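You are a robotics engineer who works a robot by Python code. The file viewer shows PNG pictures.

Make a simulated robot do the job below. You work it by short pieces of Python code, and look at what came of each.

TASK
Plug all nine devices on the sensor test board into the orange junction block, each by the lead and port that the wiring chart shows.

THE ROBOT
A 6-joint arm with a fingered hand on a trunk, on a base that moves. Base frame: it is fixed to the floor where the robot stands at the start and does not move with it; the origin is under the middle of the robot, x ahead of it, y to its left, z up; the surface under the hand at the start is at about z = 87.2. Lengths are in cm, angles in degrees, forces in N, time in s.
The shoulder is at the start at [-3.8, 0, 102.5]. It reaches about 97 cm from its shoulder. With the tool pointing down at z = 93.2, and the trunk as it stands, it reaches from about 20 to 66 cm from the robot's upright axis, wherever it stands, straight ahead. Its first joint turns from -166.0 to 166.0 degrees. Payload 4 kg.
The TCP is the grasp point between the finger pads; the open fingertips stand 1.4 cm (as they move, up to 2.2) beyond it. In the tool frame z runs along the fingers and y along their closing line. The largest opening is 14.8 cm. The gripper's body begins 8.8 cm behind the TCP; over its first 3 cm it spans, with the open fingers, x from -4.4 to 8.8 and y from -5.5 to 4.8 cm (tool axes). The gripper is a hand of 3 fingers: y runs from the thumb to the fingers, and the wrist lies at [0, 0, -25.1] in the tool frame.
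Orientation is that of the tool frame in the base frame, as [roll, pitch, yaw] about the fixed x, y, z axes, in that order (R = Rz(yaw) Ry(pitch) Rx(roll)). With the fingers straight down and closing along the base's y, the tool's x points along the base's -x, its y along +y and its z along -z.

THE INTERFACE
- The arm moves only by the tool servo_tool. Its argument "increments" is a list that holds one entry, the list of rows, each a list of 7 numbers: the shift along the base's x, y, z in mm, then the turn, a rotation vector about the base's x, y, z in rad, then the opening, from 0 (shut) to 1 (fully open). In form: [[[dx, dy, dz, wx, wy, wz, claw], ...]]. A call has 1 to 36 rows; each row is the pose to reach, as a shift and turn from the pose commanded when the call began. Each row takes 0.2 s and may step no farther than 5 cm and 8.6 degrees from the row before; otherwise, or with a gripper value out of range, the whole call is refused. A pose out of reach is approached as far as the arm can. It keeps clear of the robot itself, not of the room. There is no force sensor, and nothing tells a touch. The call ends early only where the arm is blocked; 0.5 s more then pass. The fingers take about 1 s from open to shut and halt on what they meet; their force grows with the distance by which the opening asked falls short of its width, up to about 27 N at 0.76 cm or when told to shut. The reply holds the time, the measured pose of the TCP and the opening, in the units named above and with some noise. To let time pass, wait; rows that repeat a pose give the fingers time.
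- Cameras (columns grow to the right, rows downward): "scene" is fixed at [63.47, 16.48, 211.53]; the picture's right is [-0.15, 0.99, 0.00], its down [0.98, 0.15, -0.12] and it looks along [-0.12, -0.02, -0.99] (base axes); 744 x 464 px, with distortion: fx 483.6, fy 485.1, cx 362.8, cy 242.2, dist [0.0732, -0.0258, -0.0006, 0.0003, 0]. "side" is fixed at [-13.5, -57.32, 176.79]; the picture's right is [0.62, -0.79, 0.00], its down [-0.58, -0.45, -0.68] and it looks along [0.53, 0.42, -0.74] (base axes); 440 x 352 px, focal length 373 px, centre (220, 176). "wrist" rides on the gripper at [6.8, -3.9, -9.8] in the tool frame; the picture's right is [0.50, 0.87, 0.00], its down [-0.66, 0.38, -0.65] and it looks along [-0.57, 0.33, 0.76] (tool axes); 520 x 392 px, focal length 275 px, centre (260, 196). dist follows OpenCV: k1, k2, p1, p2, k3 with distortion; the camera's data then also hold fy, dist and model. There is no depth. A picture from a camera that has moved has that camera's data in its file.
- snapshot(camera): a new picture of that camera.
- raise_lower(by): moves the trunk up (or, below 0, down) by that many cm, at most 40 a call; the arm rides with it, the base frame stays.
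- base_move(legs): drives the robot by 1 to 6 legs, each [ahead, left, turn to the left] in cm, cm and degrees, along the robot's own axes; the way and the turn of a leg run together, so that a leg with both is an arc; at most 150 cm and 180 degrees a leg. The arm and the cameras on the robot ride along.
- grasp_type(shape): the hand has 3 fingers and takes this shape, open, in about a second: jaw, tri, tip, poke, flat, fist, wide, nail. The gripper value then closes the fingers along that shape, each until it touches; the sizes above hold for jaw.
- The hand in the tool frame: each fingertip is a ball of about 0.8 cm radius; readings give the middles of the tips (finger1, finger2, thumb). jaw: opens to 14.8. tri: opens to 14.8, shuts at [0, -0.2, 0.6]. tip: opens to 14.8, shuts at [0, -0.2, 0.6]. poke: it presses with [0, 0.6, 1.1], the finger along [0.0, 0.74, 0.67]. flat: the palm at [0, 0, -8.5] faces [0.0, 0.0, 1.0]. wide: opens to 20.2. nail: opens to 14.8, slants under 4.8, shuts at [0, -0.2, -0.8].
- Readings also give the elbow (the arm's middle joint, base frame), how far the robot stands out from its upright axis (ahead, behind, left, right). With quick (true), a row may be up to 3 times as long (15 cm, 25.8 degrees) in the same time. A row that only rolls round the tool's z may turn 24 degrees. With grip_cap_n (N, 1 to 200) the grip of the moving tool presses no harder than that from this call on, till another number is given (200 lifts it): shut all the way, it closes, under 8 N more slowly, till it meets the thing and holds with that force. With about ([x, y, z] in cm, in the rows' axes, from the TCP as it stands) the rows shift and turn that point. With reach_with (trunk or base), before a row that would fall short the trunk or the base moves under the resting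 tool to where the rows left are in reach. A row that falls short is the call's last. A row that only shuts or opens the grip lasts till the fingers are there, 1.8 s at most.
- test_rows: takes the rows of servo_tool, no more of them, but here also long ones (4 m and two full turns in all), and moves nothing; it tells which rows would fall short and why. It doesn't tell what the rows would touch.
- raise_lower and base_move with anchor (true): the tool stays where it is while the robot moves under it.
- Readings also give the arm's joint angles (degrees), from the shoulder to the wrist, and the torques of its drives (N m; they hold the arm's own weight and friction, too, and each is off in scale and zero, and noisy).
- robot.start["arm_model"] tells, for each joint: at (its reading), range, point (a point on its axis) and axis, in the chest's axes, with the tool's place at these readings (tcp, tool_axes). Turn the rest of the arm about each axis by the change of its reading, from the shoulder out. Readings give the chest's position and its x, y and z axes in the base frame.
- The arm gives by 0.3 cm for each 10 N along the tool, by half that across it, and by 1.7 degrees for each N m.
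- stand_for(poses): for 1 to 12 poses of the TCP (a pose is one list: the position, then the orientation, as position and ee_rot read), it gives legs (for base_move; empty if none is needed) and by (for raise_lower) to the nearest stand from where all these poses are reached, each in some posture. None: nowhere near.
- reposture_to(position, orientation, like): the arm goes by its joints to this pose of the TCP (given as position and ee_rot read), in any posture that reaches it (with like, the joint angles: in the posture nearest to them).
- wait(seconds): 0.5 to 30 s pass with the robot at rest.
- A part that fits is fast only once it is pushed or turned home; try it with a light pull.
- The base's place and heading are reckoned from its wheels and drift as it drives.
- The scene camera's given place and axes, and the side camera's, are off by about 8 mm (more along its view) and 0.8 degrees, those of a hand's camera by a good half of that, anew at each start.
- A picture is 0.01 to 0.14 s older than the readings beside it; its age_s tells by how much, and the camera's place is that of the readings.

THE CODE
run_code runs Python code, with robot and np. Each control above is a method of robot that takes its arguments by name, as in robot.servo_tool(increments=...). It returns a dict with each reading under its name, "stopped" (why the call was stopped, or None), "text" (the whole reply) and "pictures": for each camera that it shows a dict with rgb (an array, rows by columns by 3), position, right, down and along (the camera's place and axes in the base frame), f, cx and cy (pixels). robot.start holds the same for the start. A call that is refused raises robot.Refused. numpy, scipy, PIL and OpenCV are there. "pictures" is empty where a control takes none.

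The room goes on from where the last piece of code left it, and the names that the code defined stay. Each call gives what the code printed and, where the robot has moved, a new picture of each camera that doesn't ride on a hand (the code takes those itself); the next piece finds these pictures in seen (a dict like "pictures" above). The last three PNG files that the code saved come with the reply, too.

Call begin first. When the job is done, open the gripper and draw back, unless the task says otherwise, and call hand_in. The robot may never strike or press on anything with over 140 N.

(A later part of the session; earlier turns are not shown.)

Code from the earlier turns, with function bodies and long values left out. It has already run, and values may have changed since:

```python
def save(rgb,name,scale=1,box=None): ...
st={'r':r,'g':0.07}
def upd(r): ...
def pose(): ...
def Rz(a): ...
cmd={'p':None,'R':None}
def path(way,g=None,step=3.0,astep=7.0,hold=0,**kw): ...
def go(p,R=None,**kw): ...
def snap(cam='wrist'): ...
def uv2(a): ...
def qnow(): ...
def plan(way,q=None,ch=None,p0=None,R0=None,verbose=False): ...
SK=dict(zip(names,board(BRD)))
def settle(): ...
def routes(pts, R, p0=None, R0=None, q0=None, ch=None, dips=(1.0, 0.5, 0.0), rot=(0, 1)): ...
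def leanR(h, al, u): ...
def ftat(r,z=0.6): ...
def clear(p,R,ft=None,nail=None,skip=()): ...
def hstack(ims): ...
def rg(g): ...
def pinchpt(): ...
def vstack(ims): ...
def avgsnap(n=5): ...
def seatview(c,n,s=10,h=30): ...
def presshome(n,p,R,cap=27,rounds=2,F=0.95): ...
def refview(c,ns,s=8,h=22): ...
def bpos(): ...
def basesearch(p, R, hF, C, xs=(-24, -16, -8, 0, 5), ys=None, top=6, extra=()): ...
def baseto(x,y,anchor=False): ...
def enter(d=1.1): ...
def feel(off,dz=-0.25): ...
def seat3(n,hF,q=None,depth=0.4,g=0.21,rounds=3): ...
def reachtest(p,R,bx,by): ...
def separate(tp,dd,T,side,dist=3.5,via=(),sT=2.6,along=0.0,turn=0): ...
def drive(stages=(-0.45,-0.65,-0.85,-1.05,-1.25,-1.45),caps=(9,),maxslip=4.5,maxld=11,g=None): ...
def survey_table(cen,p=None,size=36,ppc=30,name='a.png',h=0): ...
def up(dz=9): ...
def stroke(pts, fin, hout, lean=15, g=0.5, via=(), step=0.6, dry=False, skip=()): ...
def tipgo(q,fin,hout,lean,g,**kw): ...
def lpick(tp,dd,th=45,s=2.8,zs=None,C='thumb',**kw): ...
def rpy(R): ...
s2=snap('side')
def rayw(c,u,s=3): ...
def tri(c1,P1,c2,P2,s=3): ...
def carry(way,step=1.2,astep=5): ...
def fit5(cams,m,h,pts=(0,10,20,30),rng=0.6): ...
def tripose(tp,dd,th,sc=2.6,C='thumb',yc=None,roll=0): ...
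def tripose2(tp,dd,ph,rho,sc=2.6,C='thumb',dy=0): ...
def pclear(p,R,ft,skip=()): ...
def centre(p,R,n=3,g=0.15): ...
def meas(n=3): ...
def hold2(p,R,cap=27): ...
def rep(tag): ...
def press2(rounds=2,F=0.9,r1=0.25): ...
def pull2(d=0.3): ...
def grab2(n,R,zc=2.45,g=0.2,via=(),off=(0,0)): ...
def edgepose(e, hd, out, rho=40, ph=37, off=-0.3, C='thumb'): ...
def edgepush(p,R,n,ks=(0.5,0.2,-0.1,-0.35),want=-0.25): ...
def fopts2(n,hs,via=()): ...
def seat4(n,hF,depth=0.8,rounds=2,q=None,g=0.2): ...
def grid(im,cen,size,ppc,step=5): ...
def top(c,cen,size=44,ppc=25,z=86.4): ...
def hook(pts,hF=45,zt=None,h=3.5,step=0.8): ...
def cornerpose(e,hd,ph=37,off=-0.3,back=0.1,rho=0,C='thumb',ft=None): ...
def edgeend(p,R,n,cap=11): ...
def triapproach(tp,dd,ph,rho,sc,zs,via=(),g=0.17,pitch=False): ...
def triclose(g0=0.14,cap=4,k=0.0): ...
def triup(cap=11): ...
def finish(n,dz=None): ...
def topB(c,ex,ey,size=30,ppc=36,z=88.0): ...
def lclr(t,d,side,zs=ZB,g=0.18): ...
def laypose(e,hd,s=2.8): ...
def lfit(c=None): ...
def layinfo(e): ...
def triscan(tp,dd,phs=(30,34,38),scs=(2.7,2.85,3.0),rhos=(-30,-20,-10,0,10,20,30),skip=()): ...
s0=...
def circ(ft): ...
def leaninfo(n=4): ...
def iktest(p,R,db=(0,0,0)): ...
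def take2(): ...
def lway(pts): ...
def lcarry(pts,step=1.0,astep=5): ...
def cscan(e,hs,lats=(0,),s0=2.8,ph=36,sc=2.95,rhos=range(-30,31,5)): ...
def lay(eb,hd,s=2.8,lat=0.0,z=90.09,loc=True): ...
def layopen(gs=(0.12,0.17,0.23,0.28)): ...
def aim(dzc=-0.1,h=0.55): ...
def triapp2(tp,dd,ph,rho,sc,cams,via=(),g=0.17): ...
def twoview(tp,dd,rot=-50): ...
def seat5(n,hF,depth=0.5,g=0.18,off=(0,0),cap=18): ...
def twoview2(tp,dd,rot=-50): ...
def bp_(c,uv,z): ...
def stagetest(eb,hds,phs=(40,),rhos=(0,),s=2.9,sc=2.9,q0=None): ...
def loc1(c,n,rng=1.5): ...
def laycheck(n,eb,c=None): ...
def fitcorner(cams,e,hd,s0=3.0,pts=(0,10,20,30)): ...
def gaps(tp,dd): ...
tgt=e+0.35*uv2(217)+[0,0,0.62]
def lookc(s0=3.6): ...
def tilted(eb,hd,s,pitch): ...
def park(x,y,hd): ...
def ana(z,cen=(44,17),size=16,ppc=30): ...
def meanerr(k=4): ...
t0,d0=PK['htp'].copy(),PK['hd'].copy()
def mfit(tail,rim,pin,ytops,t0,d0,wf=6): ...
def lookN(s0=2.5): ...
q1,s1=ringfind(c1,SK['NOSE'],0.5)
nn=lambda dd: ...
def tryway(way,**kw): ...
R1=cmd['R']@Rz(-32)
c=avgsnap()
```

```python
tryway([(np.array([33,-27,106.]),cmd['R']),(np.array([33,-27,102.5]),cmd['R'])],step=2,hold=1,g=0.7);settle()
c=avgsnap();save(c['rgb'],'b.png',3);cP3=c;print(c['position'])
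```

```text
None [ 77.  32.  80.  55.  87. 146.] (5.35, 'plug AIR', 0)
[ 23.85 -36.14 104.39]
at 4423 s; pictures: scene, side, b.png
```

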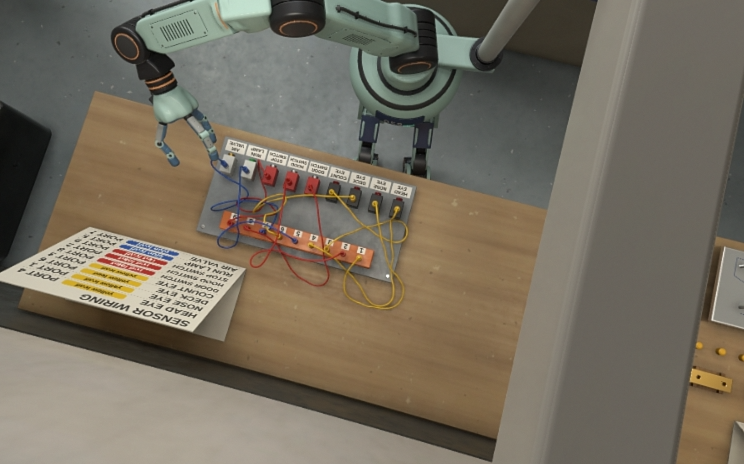

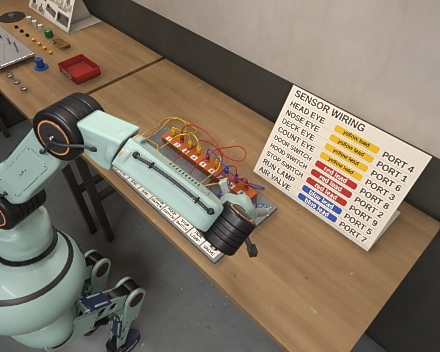

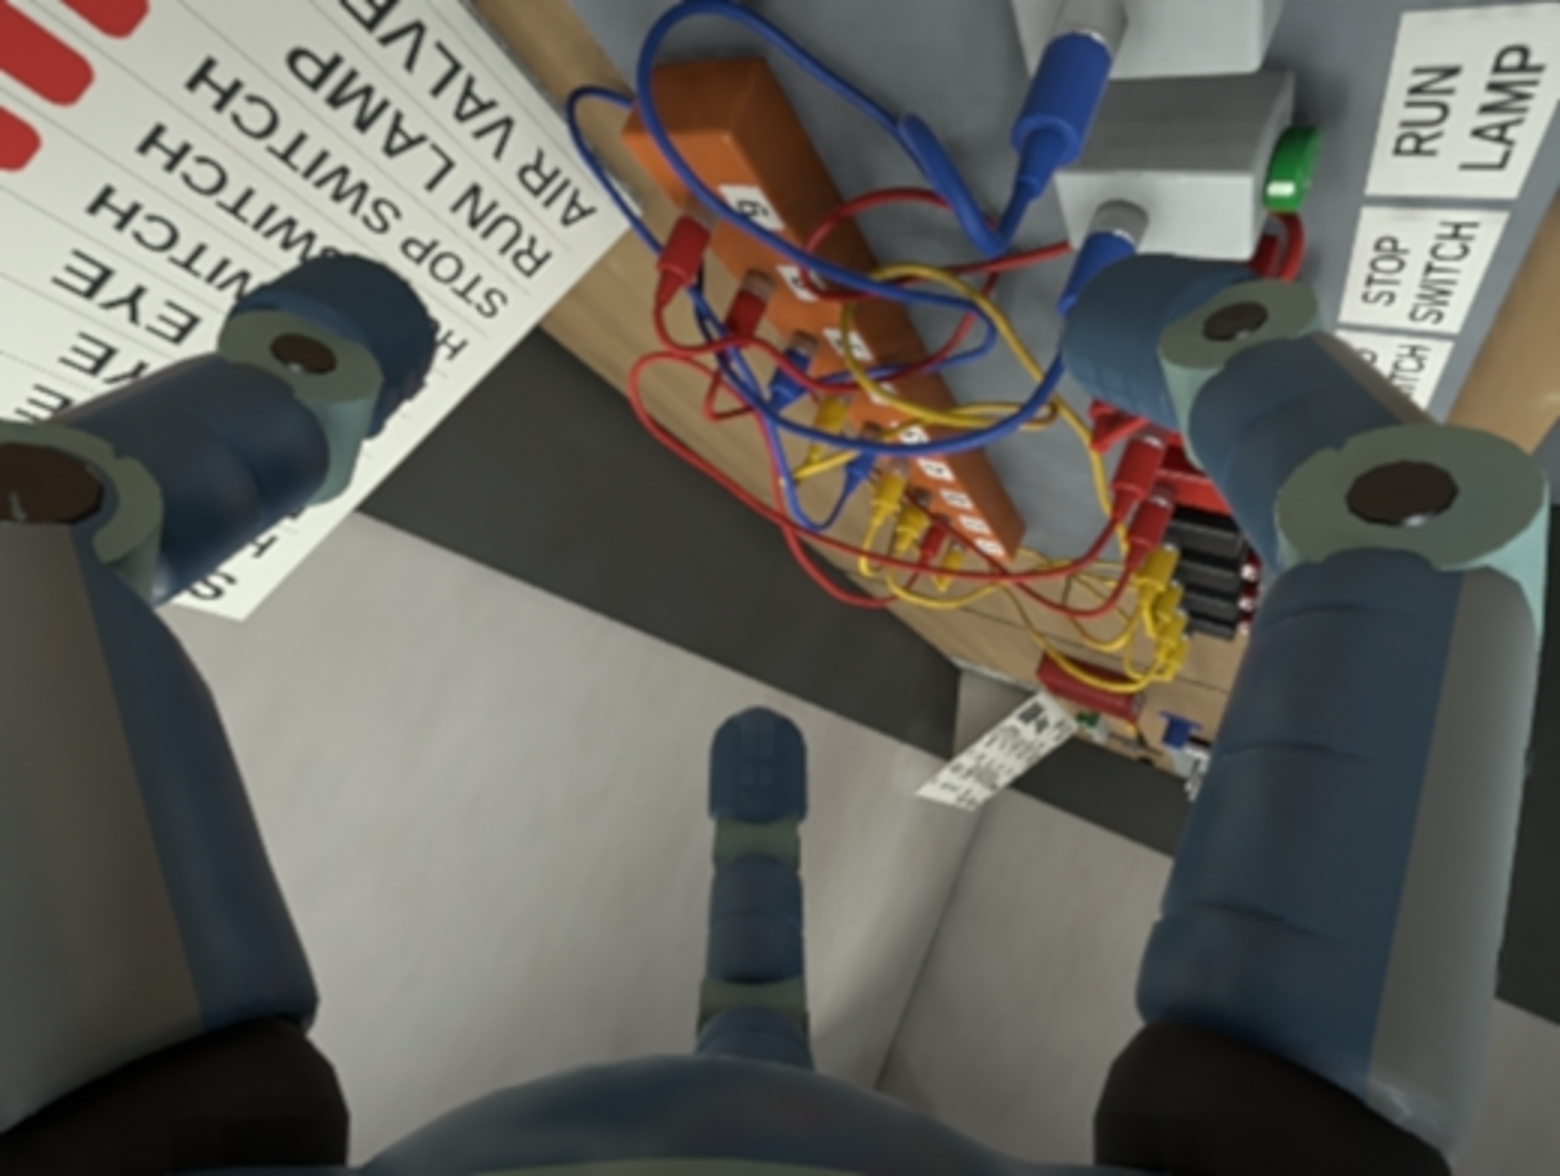

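```python
save(vstack([hstack([seatview(cP3,n,s=10,h=22) for n in ('p9','p8')]),hstack([seatview(cP3,n,s=10,h=22) for n in ('p7','p6')])]),'a.png')
R=leanR(212,47,[0.87,-0.5]);p=np.r_[(SK['RUN']+6.5*uv2(205))[:2],95.0]
w=[(np.array([29,-22,103.]),R),(p+[0,0,6],R),(p,R)]
print([clear(*k,ftat(rg(0.5))) for k in w])
tryway(w,step=2,hold=1,g=0.5);settle();c=avgsnap();cD1=c
save(vstack([hstack([seatview(c,n,s=8,h=28) for n in ('AIR','RUN')]),hstack([seatview(c,n,s=8,h=28) for n in ('STOP','HOOD')])]),'c.png');save(c['rgb'],'b.png',2)
```

```text
[(7.1, 'plug AIR', 14), (5.46, 'plug AIR', 14), (2.06, 'AIR', 14)]
limit [ 79.6   25.62  91.16  52.29  88.93 170.91] [ 79.  30.  99.  54.  81. 162.] (1.85, 'AIR', 14)
Traceback (most recent call last):
  File "code654", line 5, in <module>
    tryway(w,step=2,hold=1,g=0.5);settle();c=avgsnap();cD1=c
    ~~~~~~^^^^^^^^^^^^^^^^^^^^^^^
  File "code651", line 3, in tryway
    if bad: raise RuntimeError(bad)
            ^^^^^^^^^^^^^^^^^^^^^^^
RuntimeError: limit [ 79.6   25.62  91.16  52.29  88.93 170.91]
at 4423 s; pictures: a.png
```

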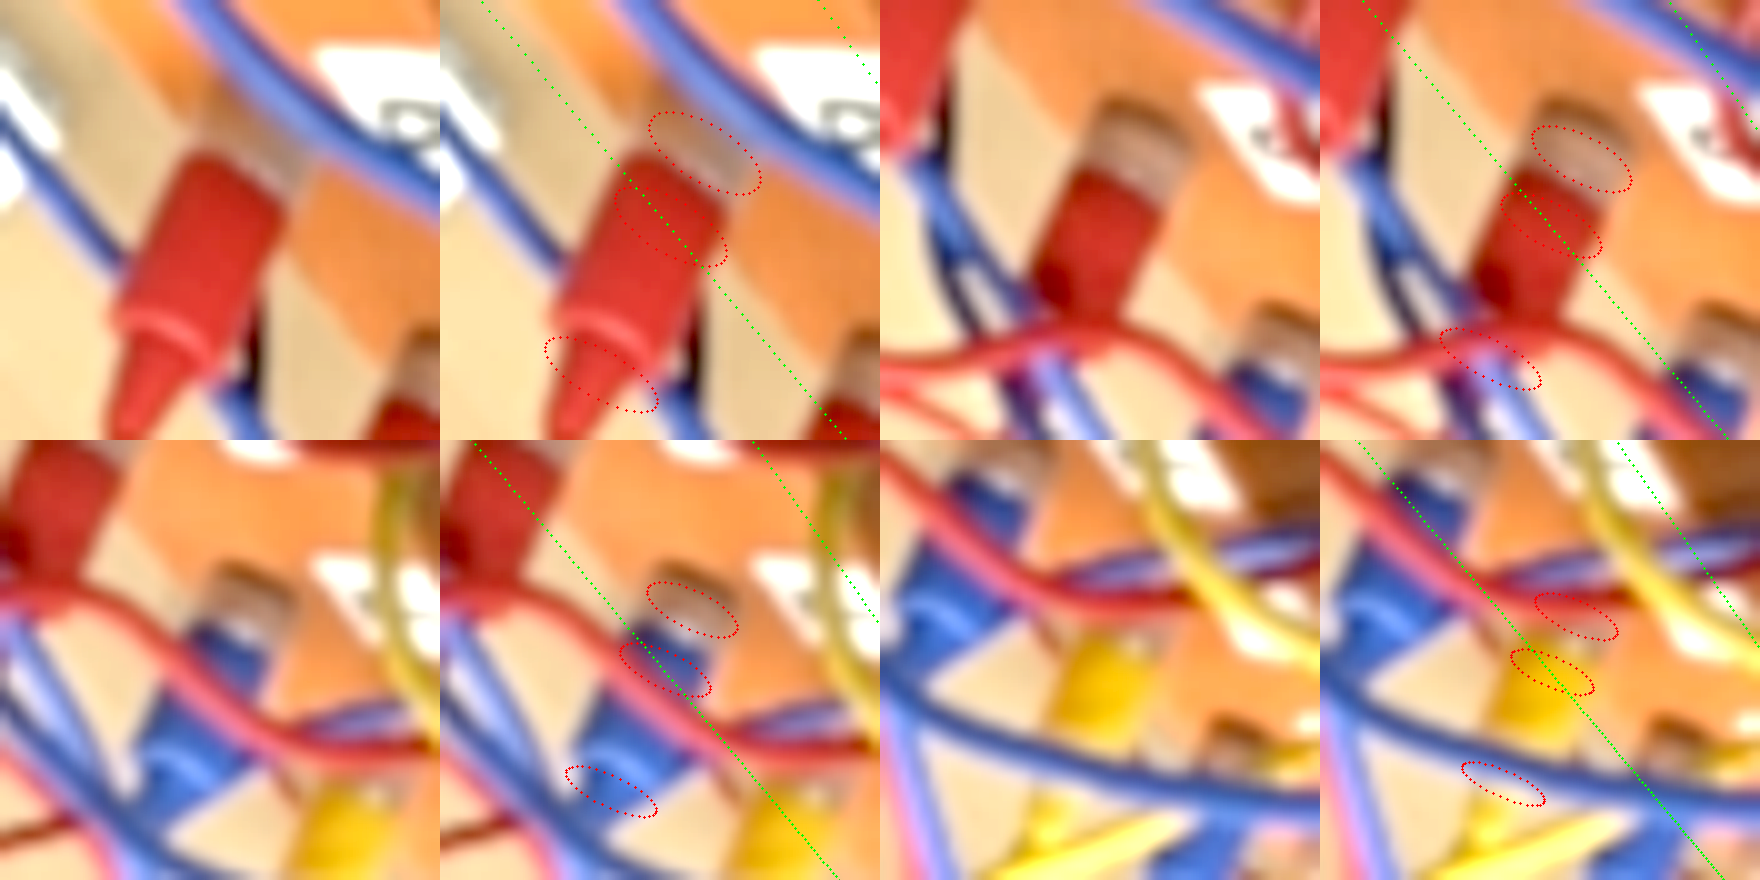

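```python
R=leanR(205,47,[0.87,-0.5])@Rz(-16);p=np.r_[(SK['RUN']+6.5*uv2(212))[:2],95.2]
w=[(np.array([29,-22,103.]),R),(p+[0,0,6],R),(p,R)]
print([clear(*k,ftat(rg(0.5))) for k in w])
tryway(w,step=2,hold=1,g=0.5);settle();c=avgsnap();cD1=c
save(vstack([hstack([seatview(c,n,s=8,h=28) for n in ('AIR','RUN')]),hstack([seatview(c,n,s=8,h=28) for n in ('STOP','HOOD')])]),'c.png');save(c['rgb'],'b.png',2)
```

```text
[(7.82, 'plug AIR', 14), (6.18, 'plug AIR', 14), (2.0, 'plug AIR', 14)]
None [ 79.  28. 102.  57.  77. 149.] (2.65, 'plug AIR', 14)
at 4425 s; pictures: scene, side, c.png, b.png
```

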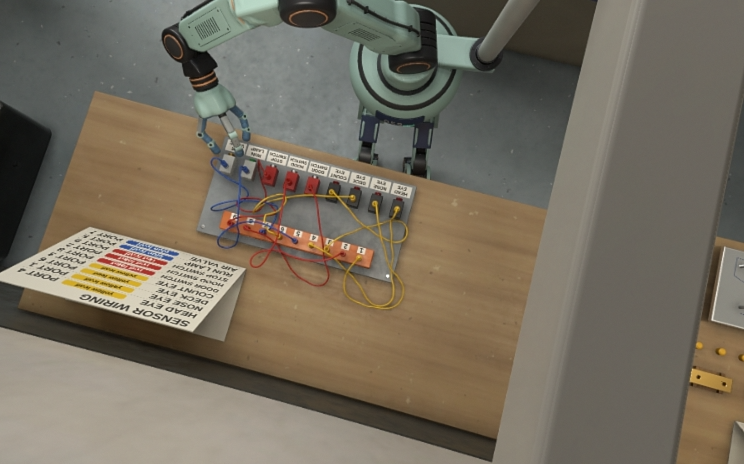

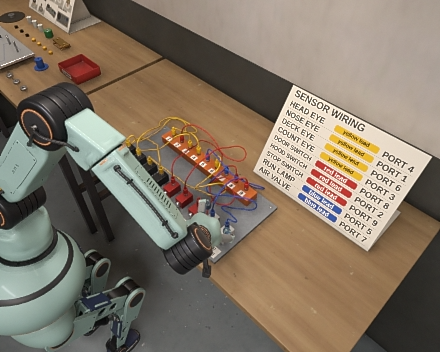

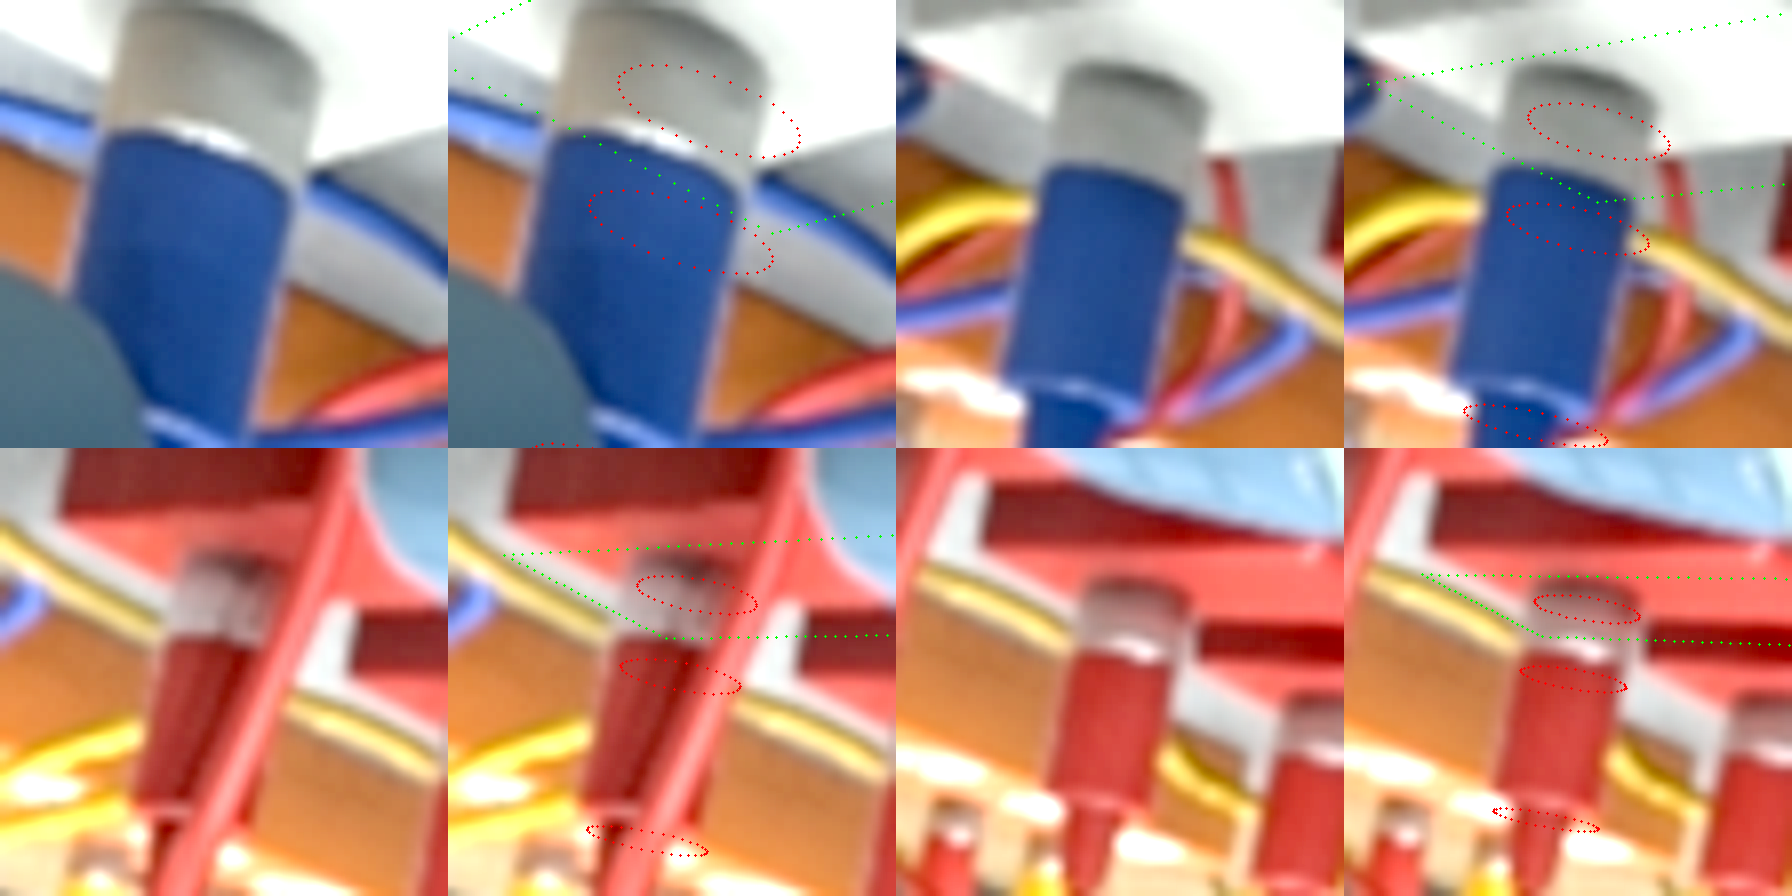

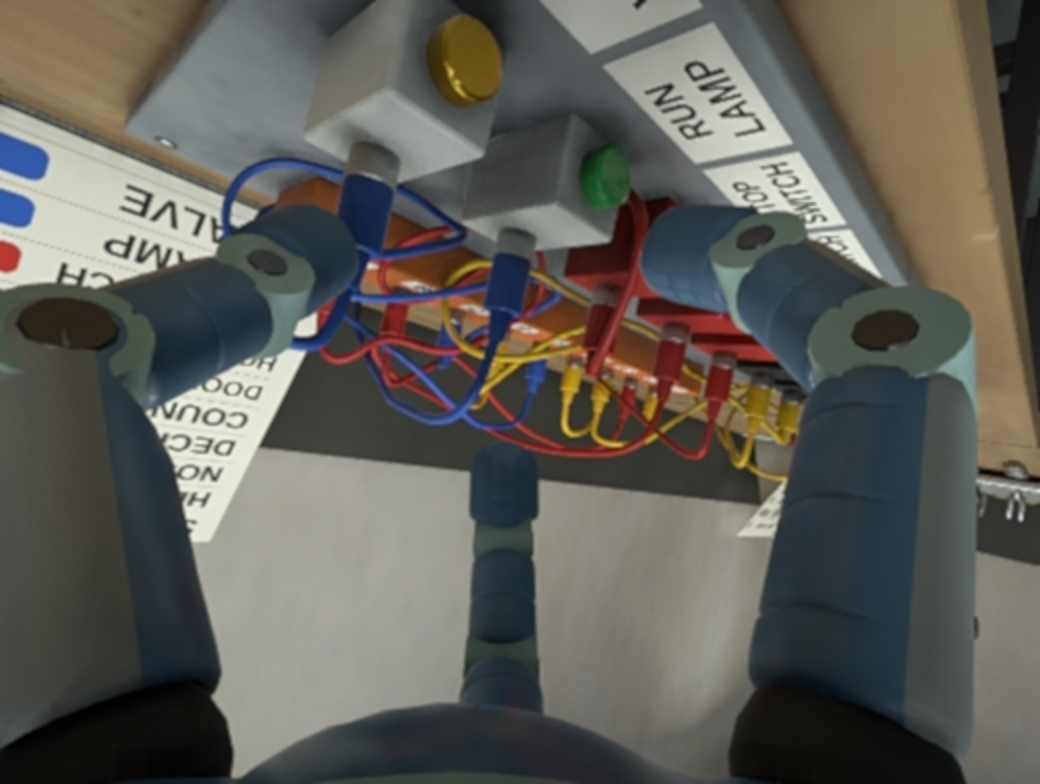

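```python
go(cmd['p']+[-1.5,0,3],step=1.5);go(cmd['p']+[0,0,7],step=2)
def lookR(h,dep):
    # camera optical axis toward heading h, depressed by dep; fingers above the image centre
    a=np.array([-0.57,0.33,0.76]);r=np.array([0.5,0.87,0]);r/=np.linalg.norm(r);a-=r*(a@r);a/=np.linalg.norm(a)
    A=uv2(h)*np.cos(np.radians(dep))+[0,0,-np.sin(np.radians(dep))];Rr=uv2(h+90)
    return np.array([Rr,np.cross(A,Rr),A]).T@np.array([r,np.cross(a,r),a])
R=lookR(35,68);print(R[:,2])
way,Q,d=routes([np.array([36,-10,112.]),np.array([40,-9,113.])],R);print(d,Q[-1].round() if way else Q)
if way and abs(d)<120:
    path(way,g=1.0);settle();c=avgsnap();save(np.rot90(c['rgb'],2),'b.png',3);print(c['position'])
```

```text
[-0.27 -0.19 -0.95]
354.0 [  31.   11.   75.  -12.   92. -127.]
at 4428 s; pictures: scene, side
```

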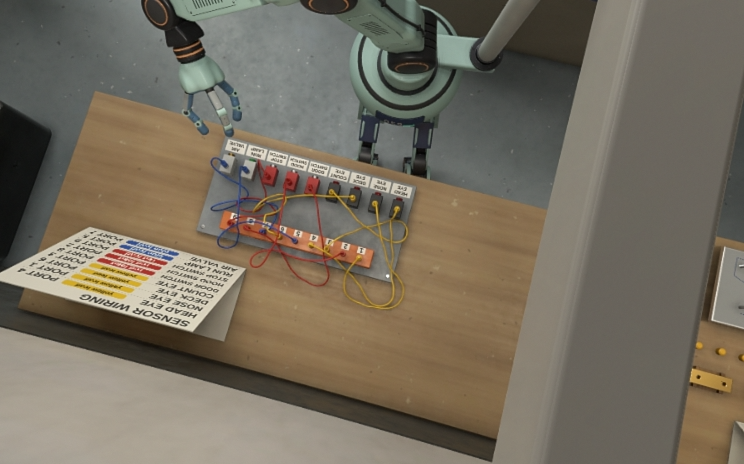

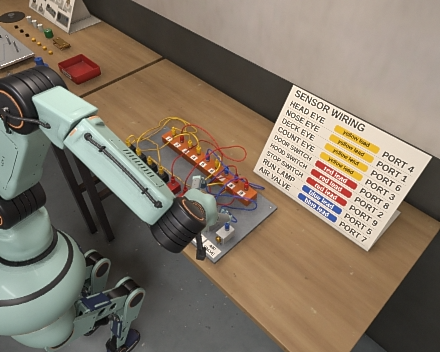

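```python
R=lookR(0,70)
way,Q,d=routes([np.array([32,-14,114.]),np.array([38,-8,114.]),np.array([42,-8,110.])],R,rot=(0.4,0.8));print(d,Q[-1].round() if way else Q,min(clear(*w)[0] for w in way))
path(way,g=1.0);settle();c=avgsnap();cT1=c;save(np.rot90(c['rgb'],2),'a.png',3);print(c['position'])
tryway([(np.array([45,13,110.]),R)],step=3,hold=1);settle();c=avgsnap();cT2=c;save(np.rot90(c['rgb'],2),'b.png',3)
```

```text
319.0 [ 32.  21.  65.  -6. 103. -94.] 13.89
[ 38.25  -7.58 122.25]
None [  7.  13.  76.  -2. 102. -69.] (12.1, 'plug p1', 7)
at 4444 s; pictures: scene, side, a.png, b.png
```

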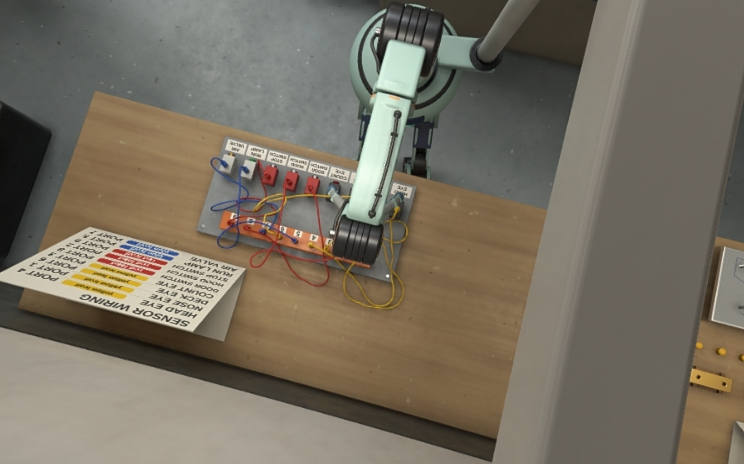

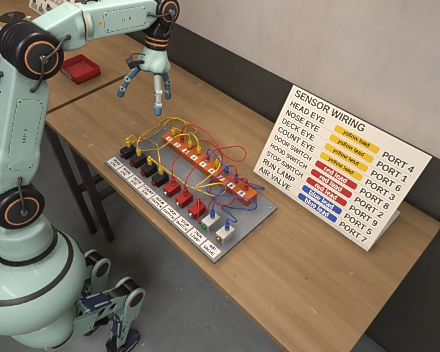

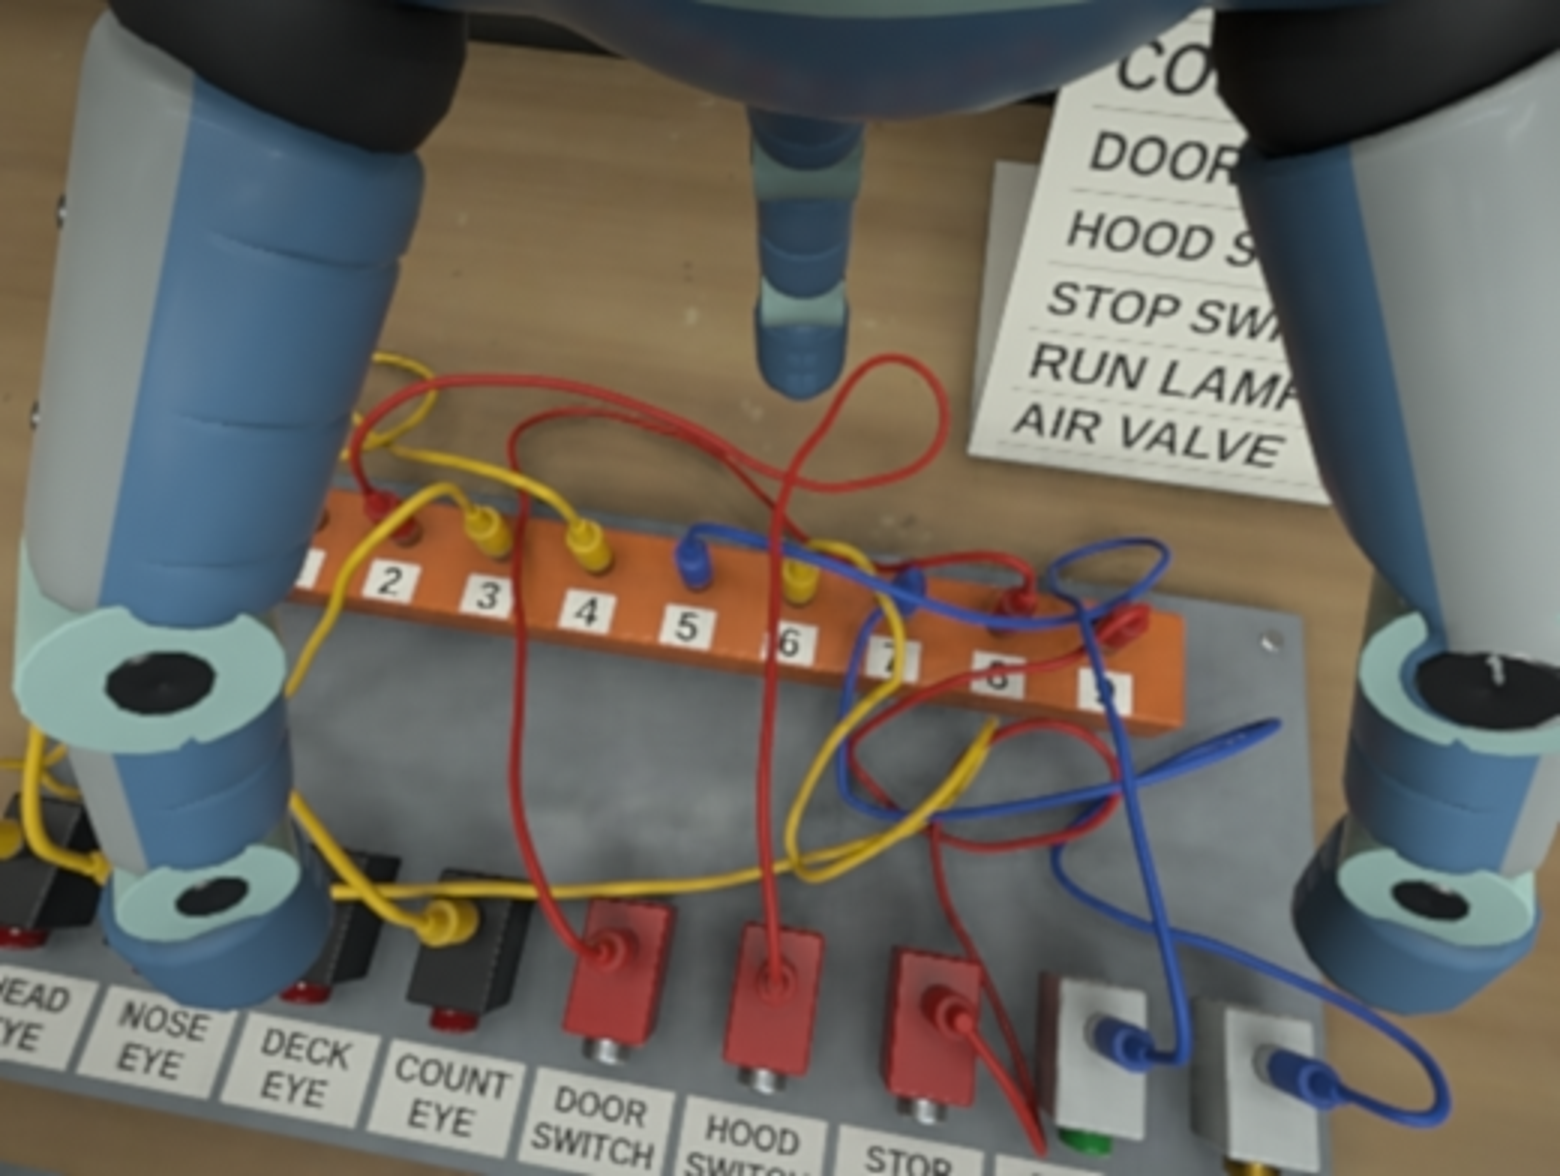

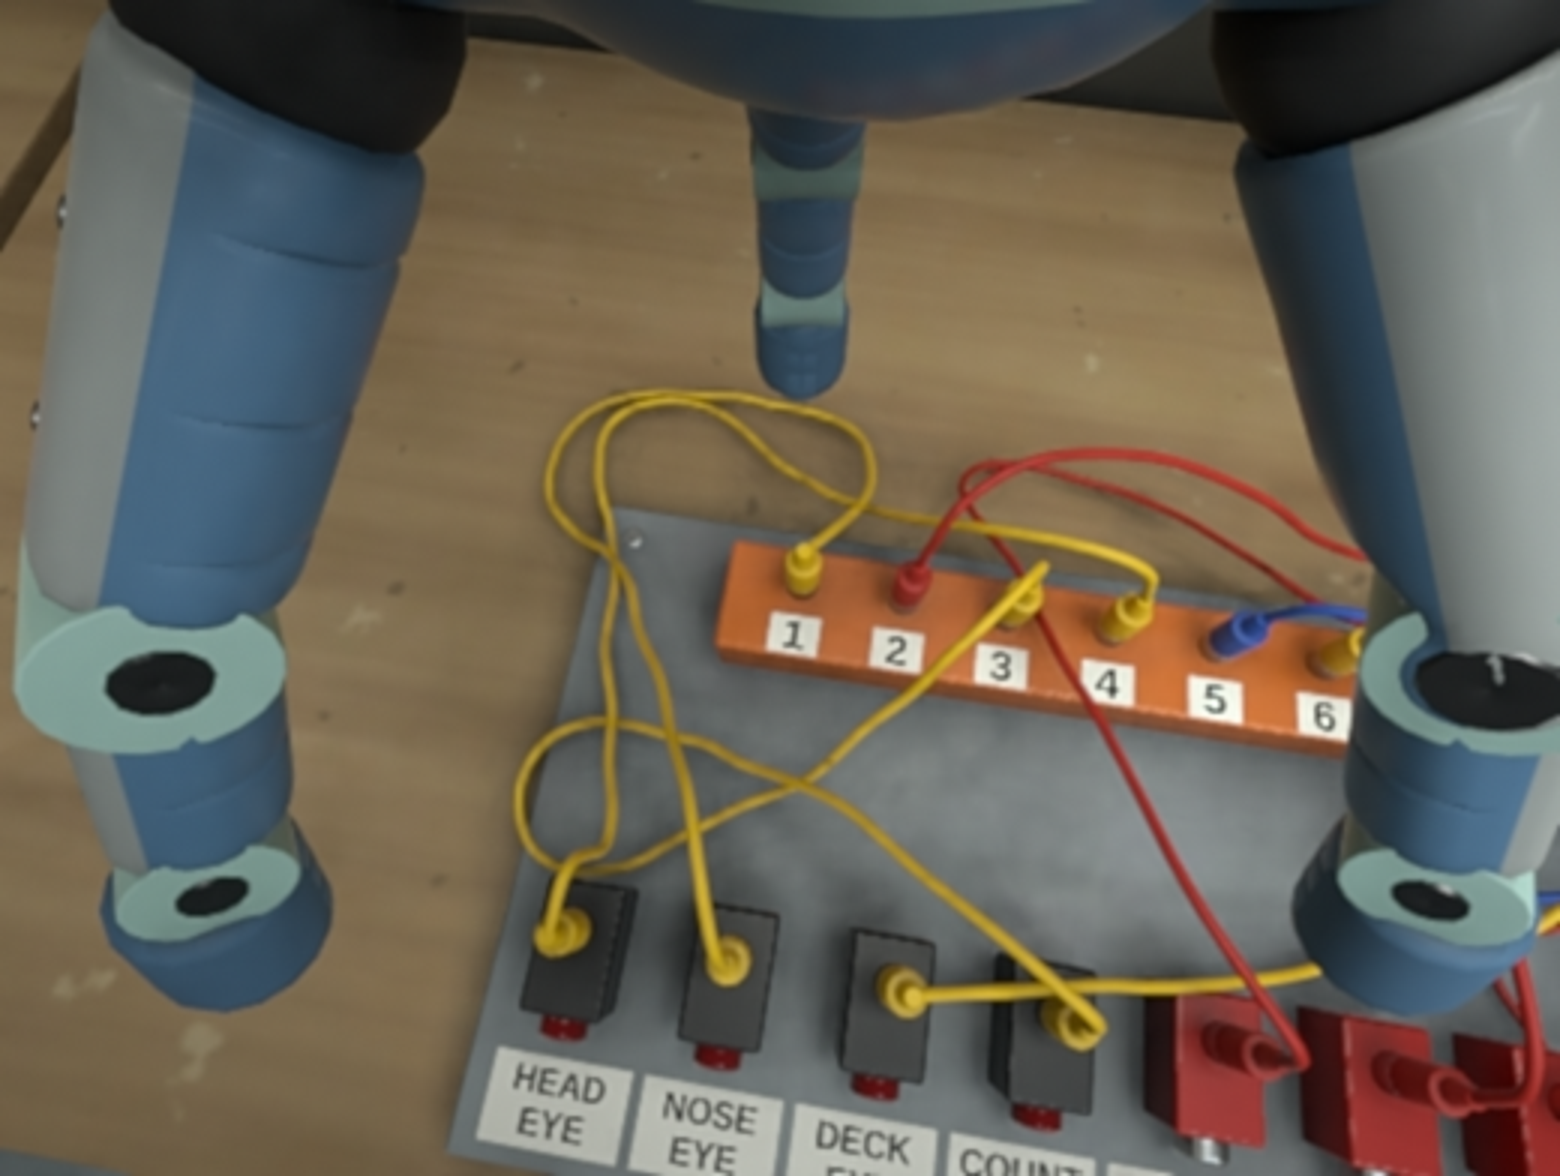

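```python
tryway([(np.array([44,20,120.]),cmd['R']),(np.array([36,42,122.]),Rz(35)@cmd['R'])],step=3,hold=1,g=1.0)
upd(robot.wait(seconds=3))
s1=snap('scene');s2=snap('side')
s0=robot.start['pictures']['scene']['rgb'];t0=robot.start['pictures']['side']['rgb']
save(vstack([hstack([s0,s1['rgb']]),hstack([t0,s2['rgb']])]),'a.png')
save(s2['rgb'],'b.png',5,box=(250,70,440,260));print(pose()[0],st['r']['grip_width'])
```

```text
limit [  0.53  11.31  64.37  -0.45 114.39 -61.66] [-40.  12.  60.  -6. 121. -57.] (30.95, 'plug HEAD', 14)
Traceback (most recent call last):
  File "code658", line 1, in <module>
    tryway([(np.array([44,20,120.]),cmd['R']),(np.array([36,42,122.]),Rz(35)@cmd['R'])],step=3,hold=1,g=1.0)
    ~~~~~~^^^^^^^^^^^^^^^^^^^^^^^^^^^^^^^^^^^^^^^^^^^^^^^^^^^^^^^^^^^^^^^^^^^^^^^^^^^^^^^^^^^^^^^^^^^^^^^^^^
  File "code651", line 3, in tryway
    if bad: raise RuntimeError(bad)
            ^^^^^^^^^^^^^^^^^^^^^^^
RuntimeError: limit [  0.53  11.31  64.37  -0.45 114.39 -61.66]
at 4444 s; pictures: none, as the robot has not moved
```

```python
Ra=lookR(0,45)
tryway([(np.array([45,16,118.]),Ra),(np.array([42,42,120.]),Rz(35)@Ra)],step=3,hold=1,g=1.0)
upd(robot.wait(seconds=3))
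s1=snap('scene');s2=snap('side')
s0=robot.start['pictures']['scene']['rgb'];t0=robot.start['pictures']['side']['rgb']
save(vstack([hstack([s0,s1['rgb']]),hstack([t0,s2['rgb']])]),'a.png')
save(s2['rgb'],'b.png',5,box=(250,70,440,260));print(pose()[0],st['r']['grip_width'])
```

```text
None [-36.   1.  75.  -6.  91. -61.] (27.51, 'plug HEAD', 14)
[ 42.02  41.87 119.96] 14.75
at 4450 s; pictures: scene, side, a.png, b.png
```

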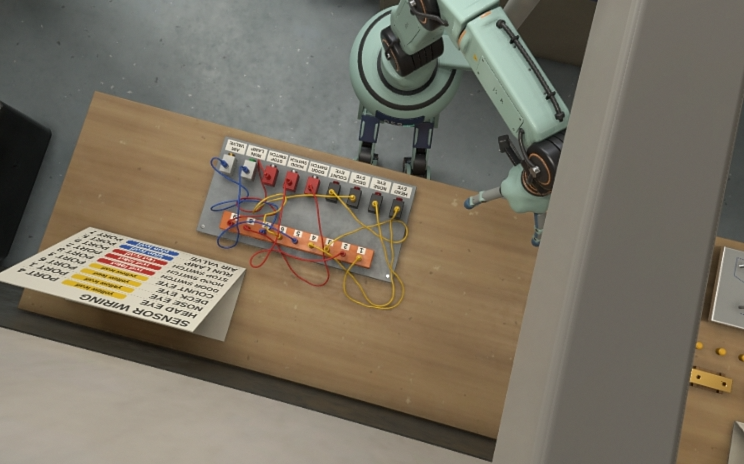

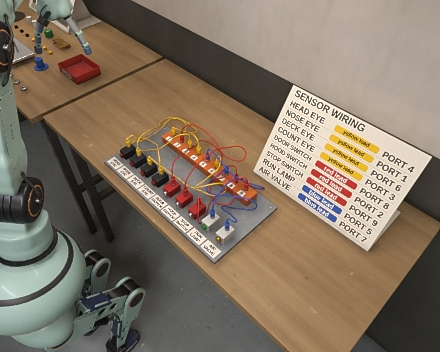

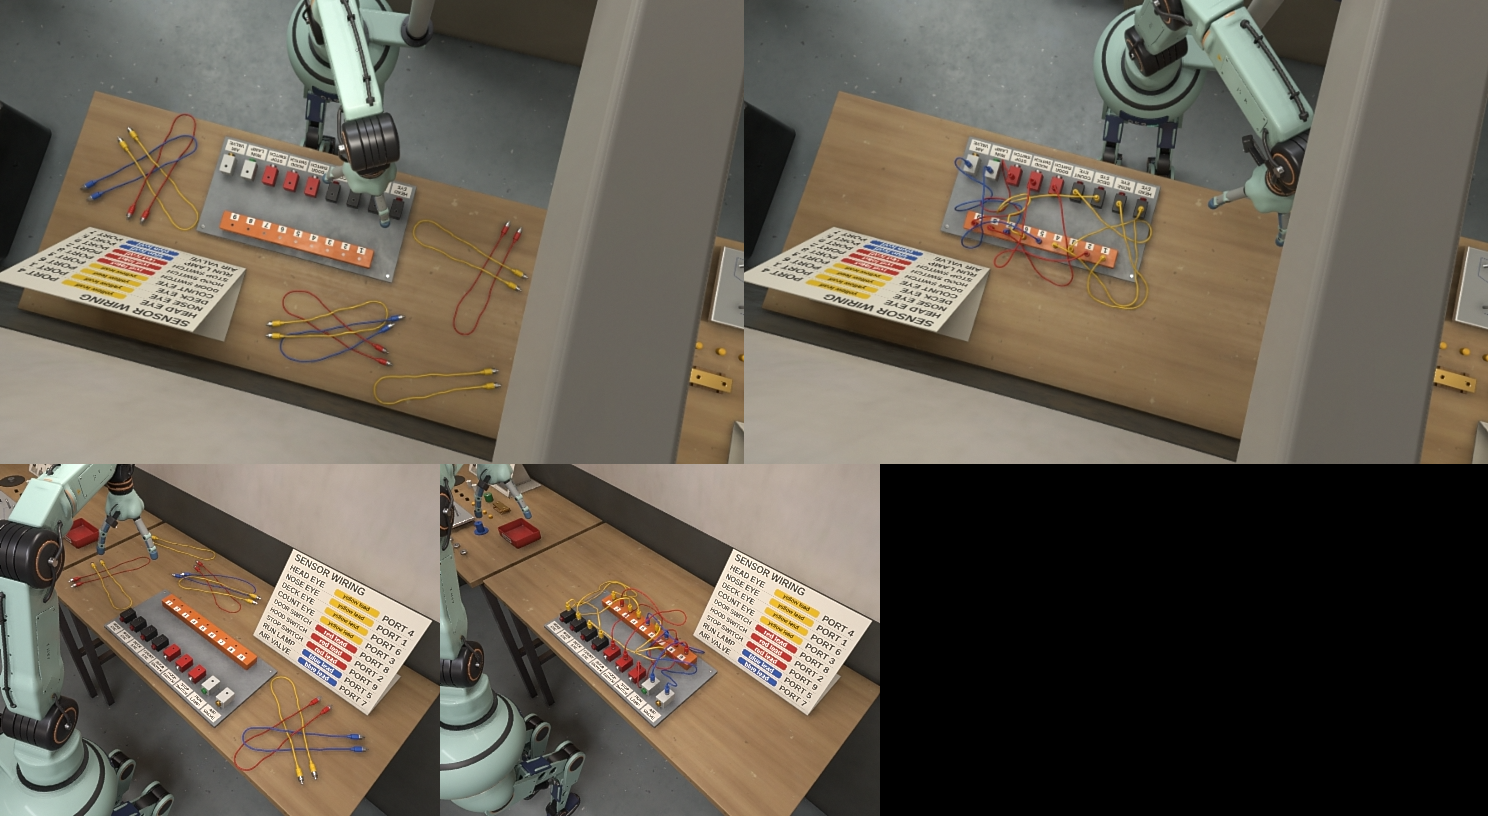

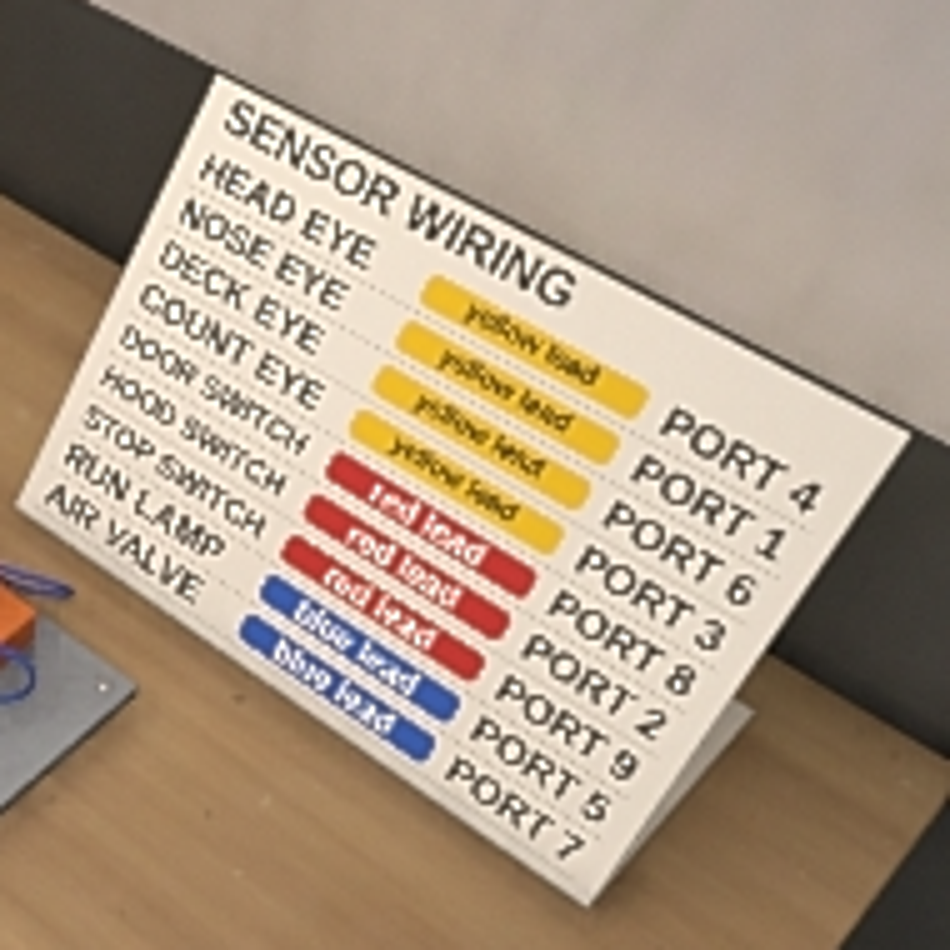

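Request:
hand_in()

```text
Handed in.
```

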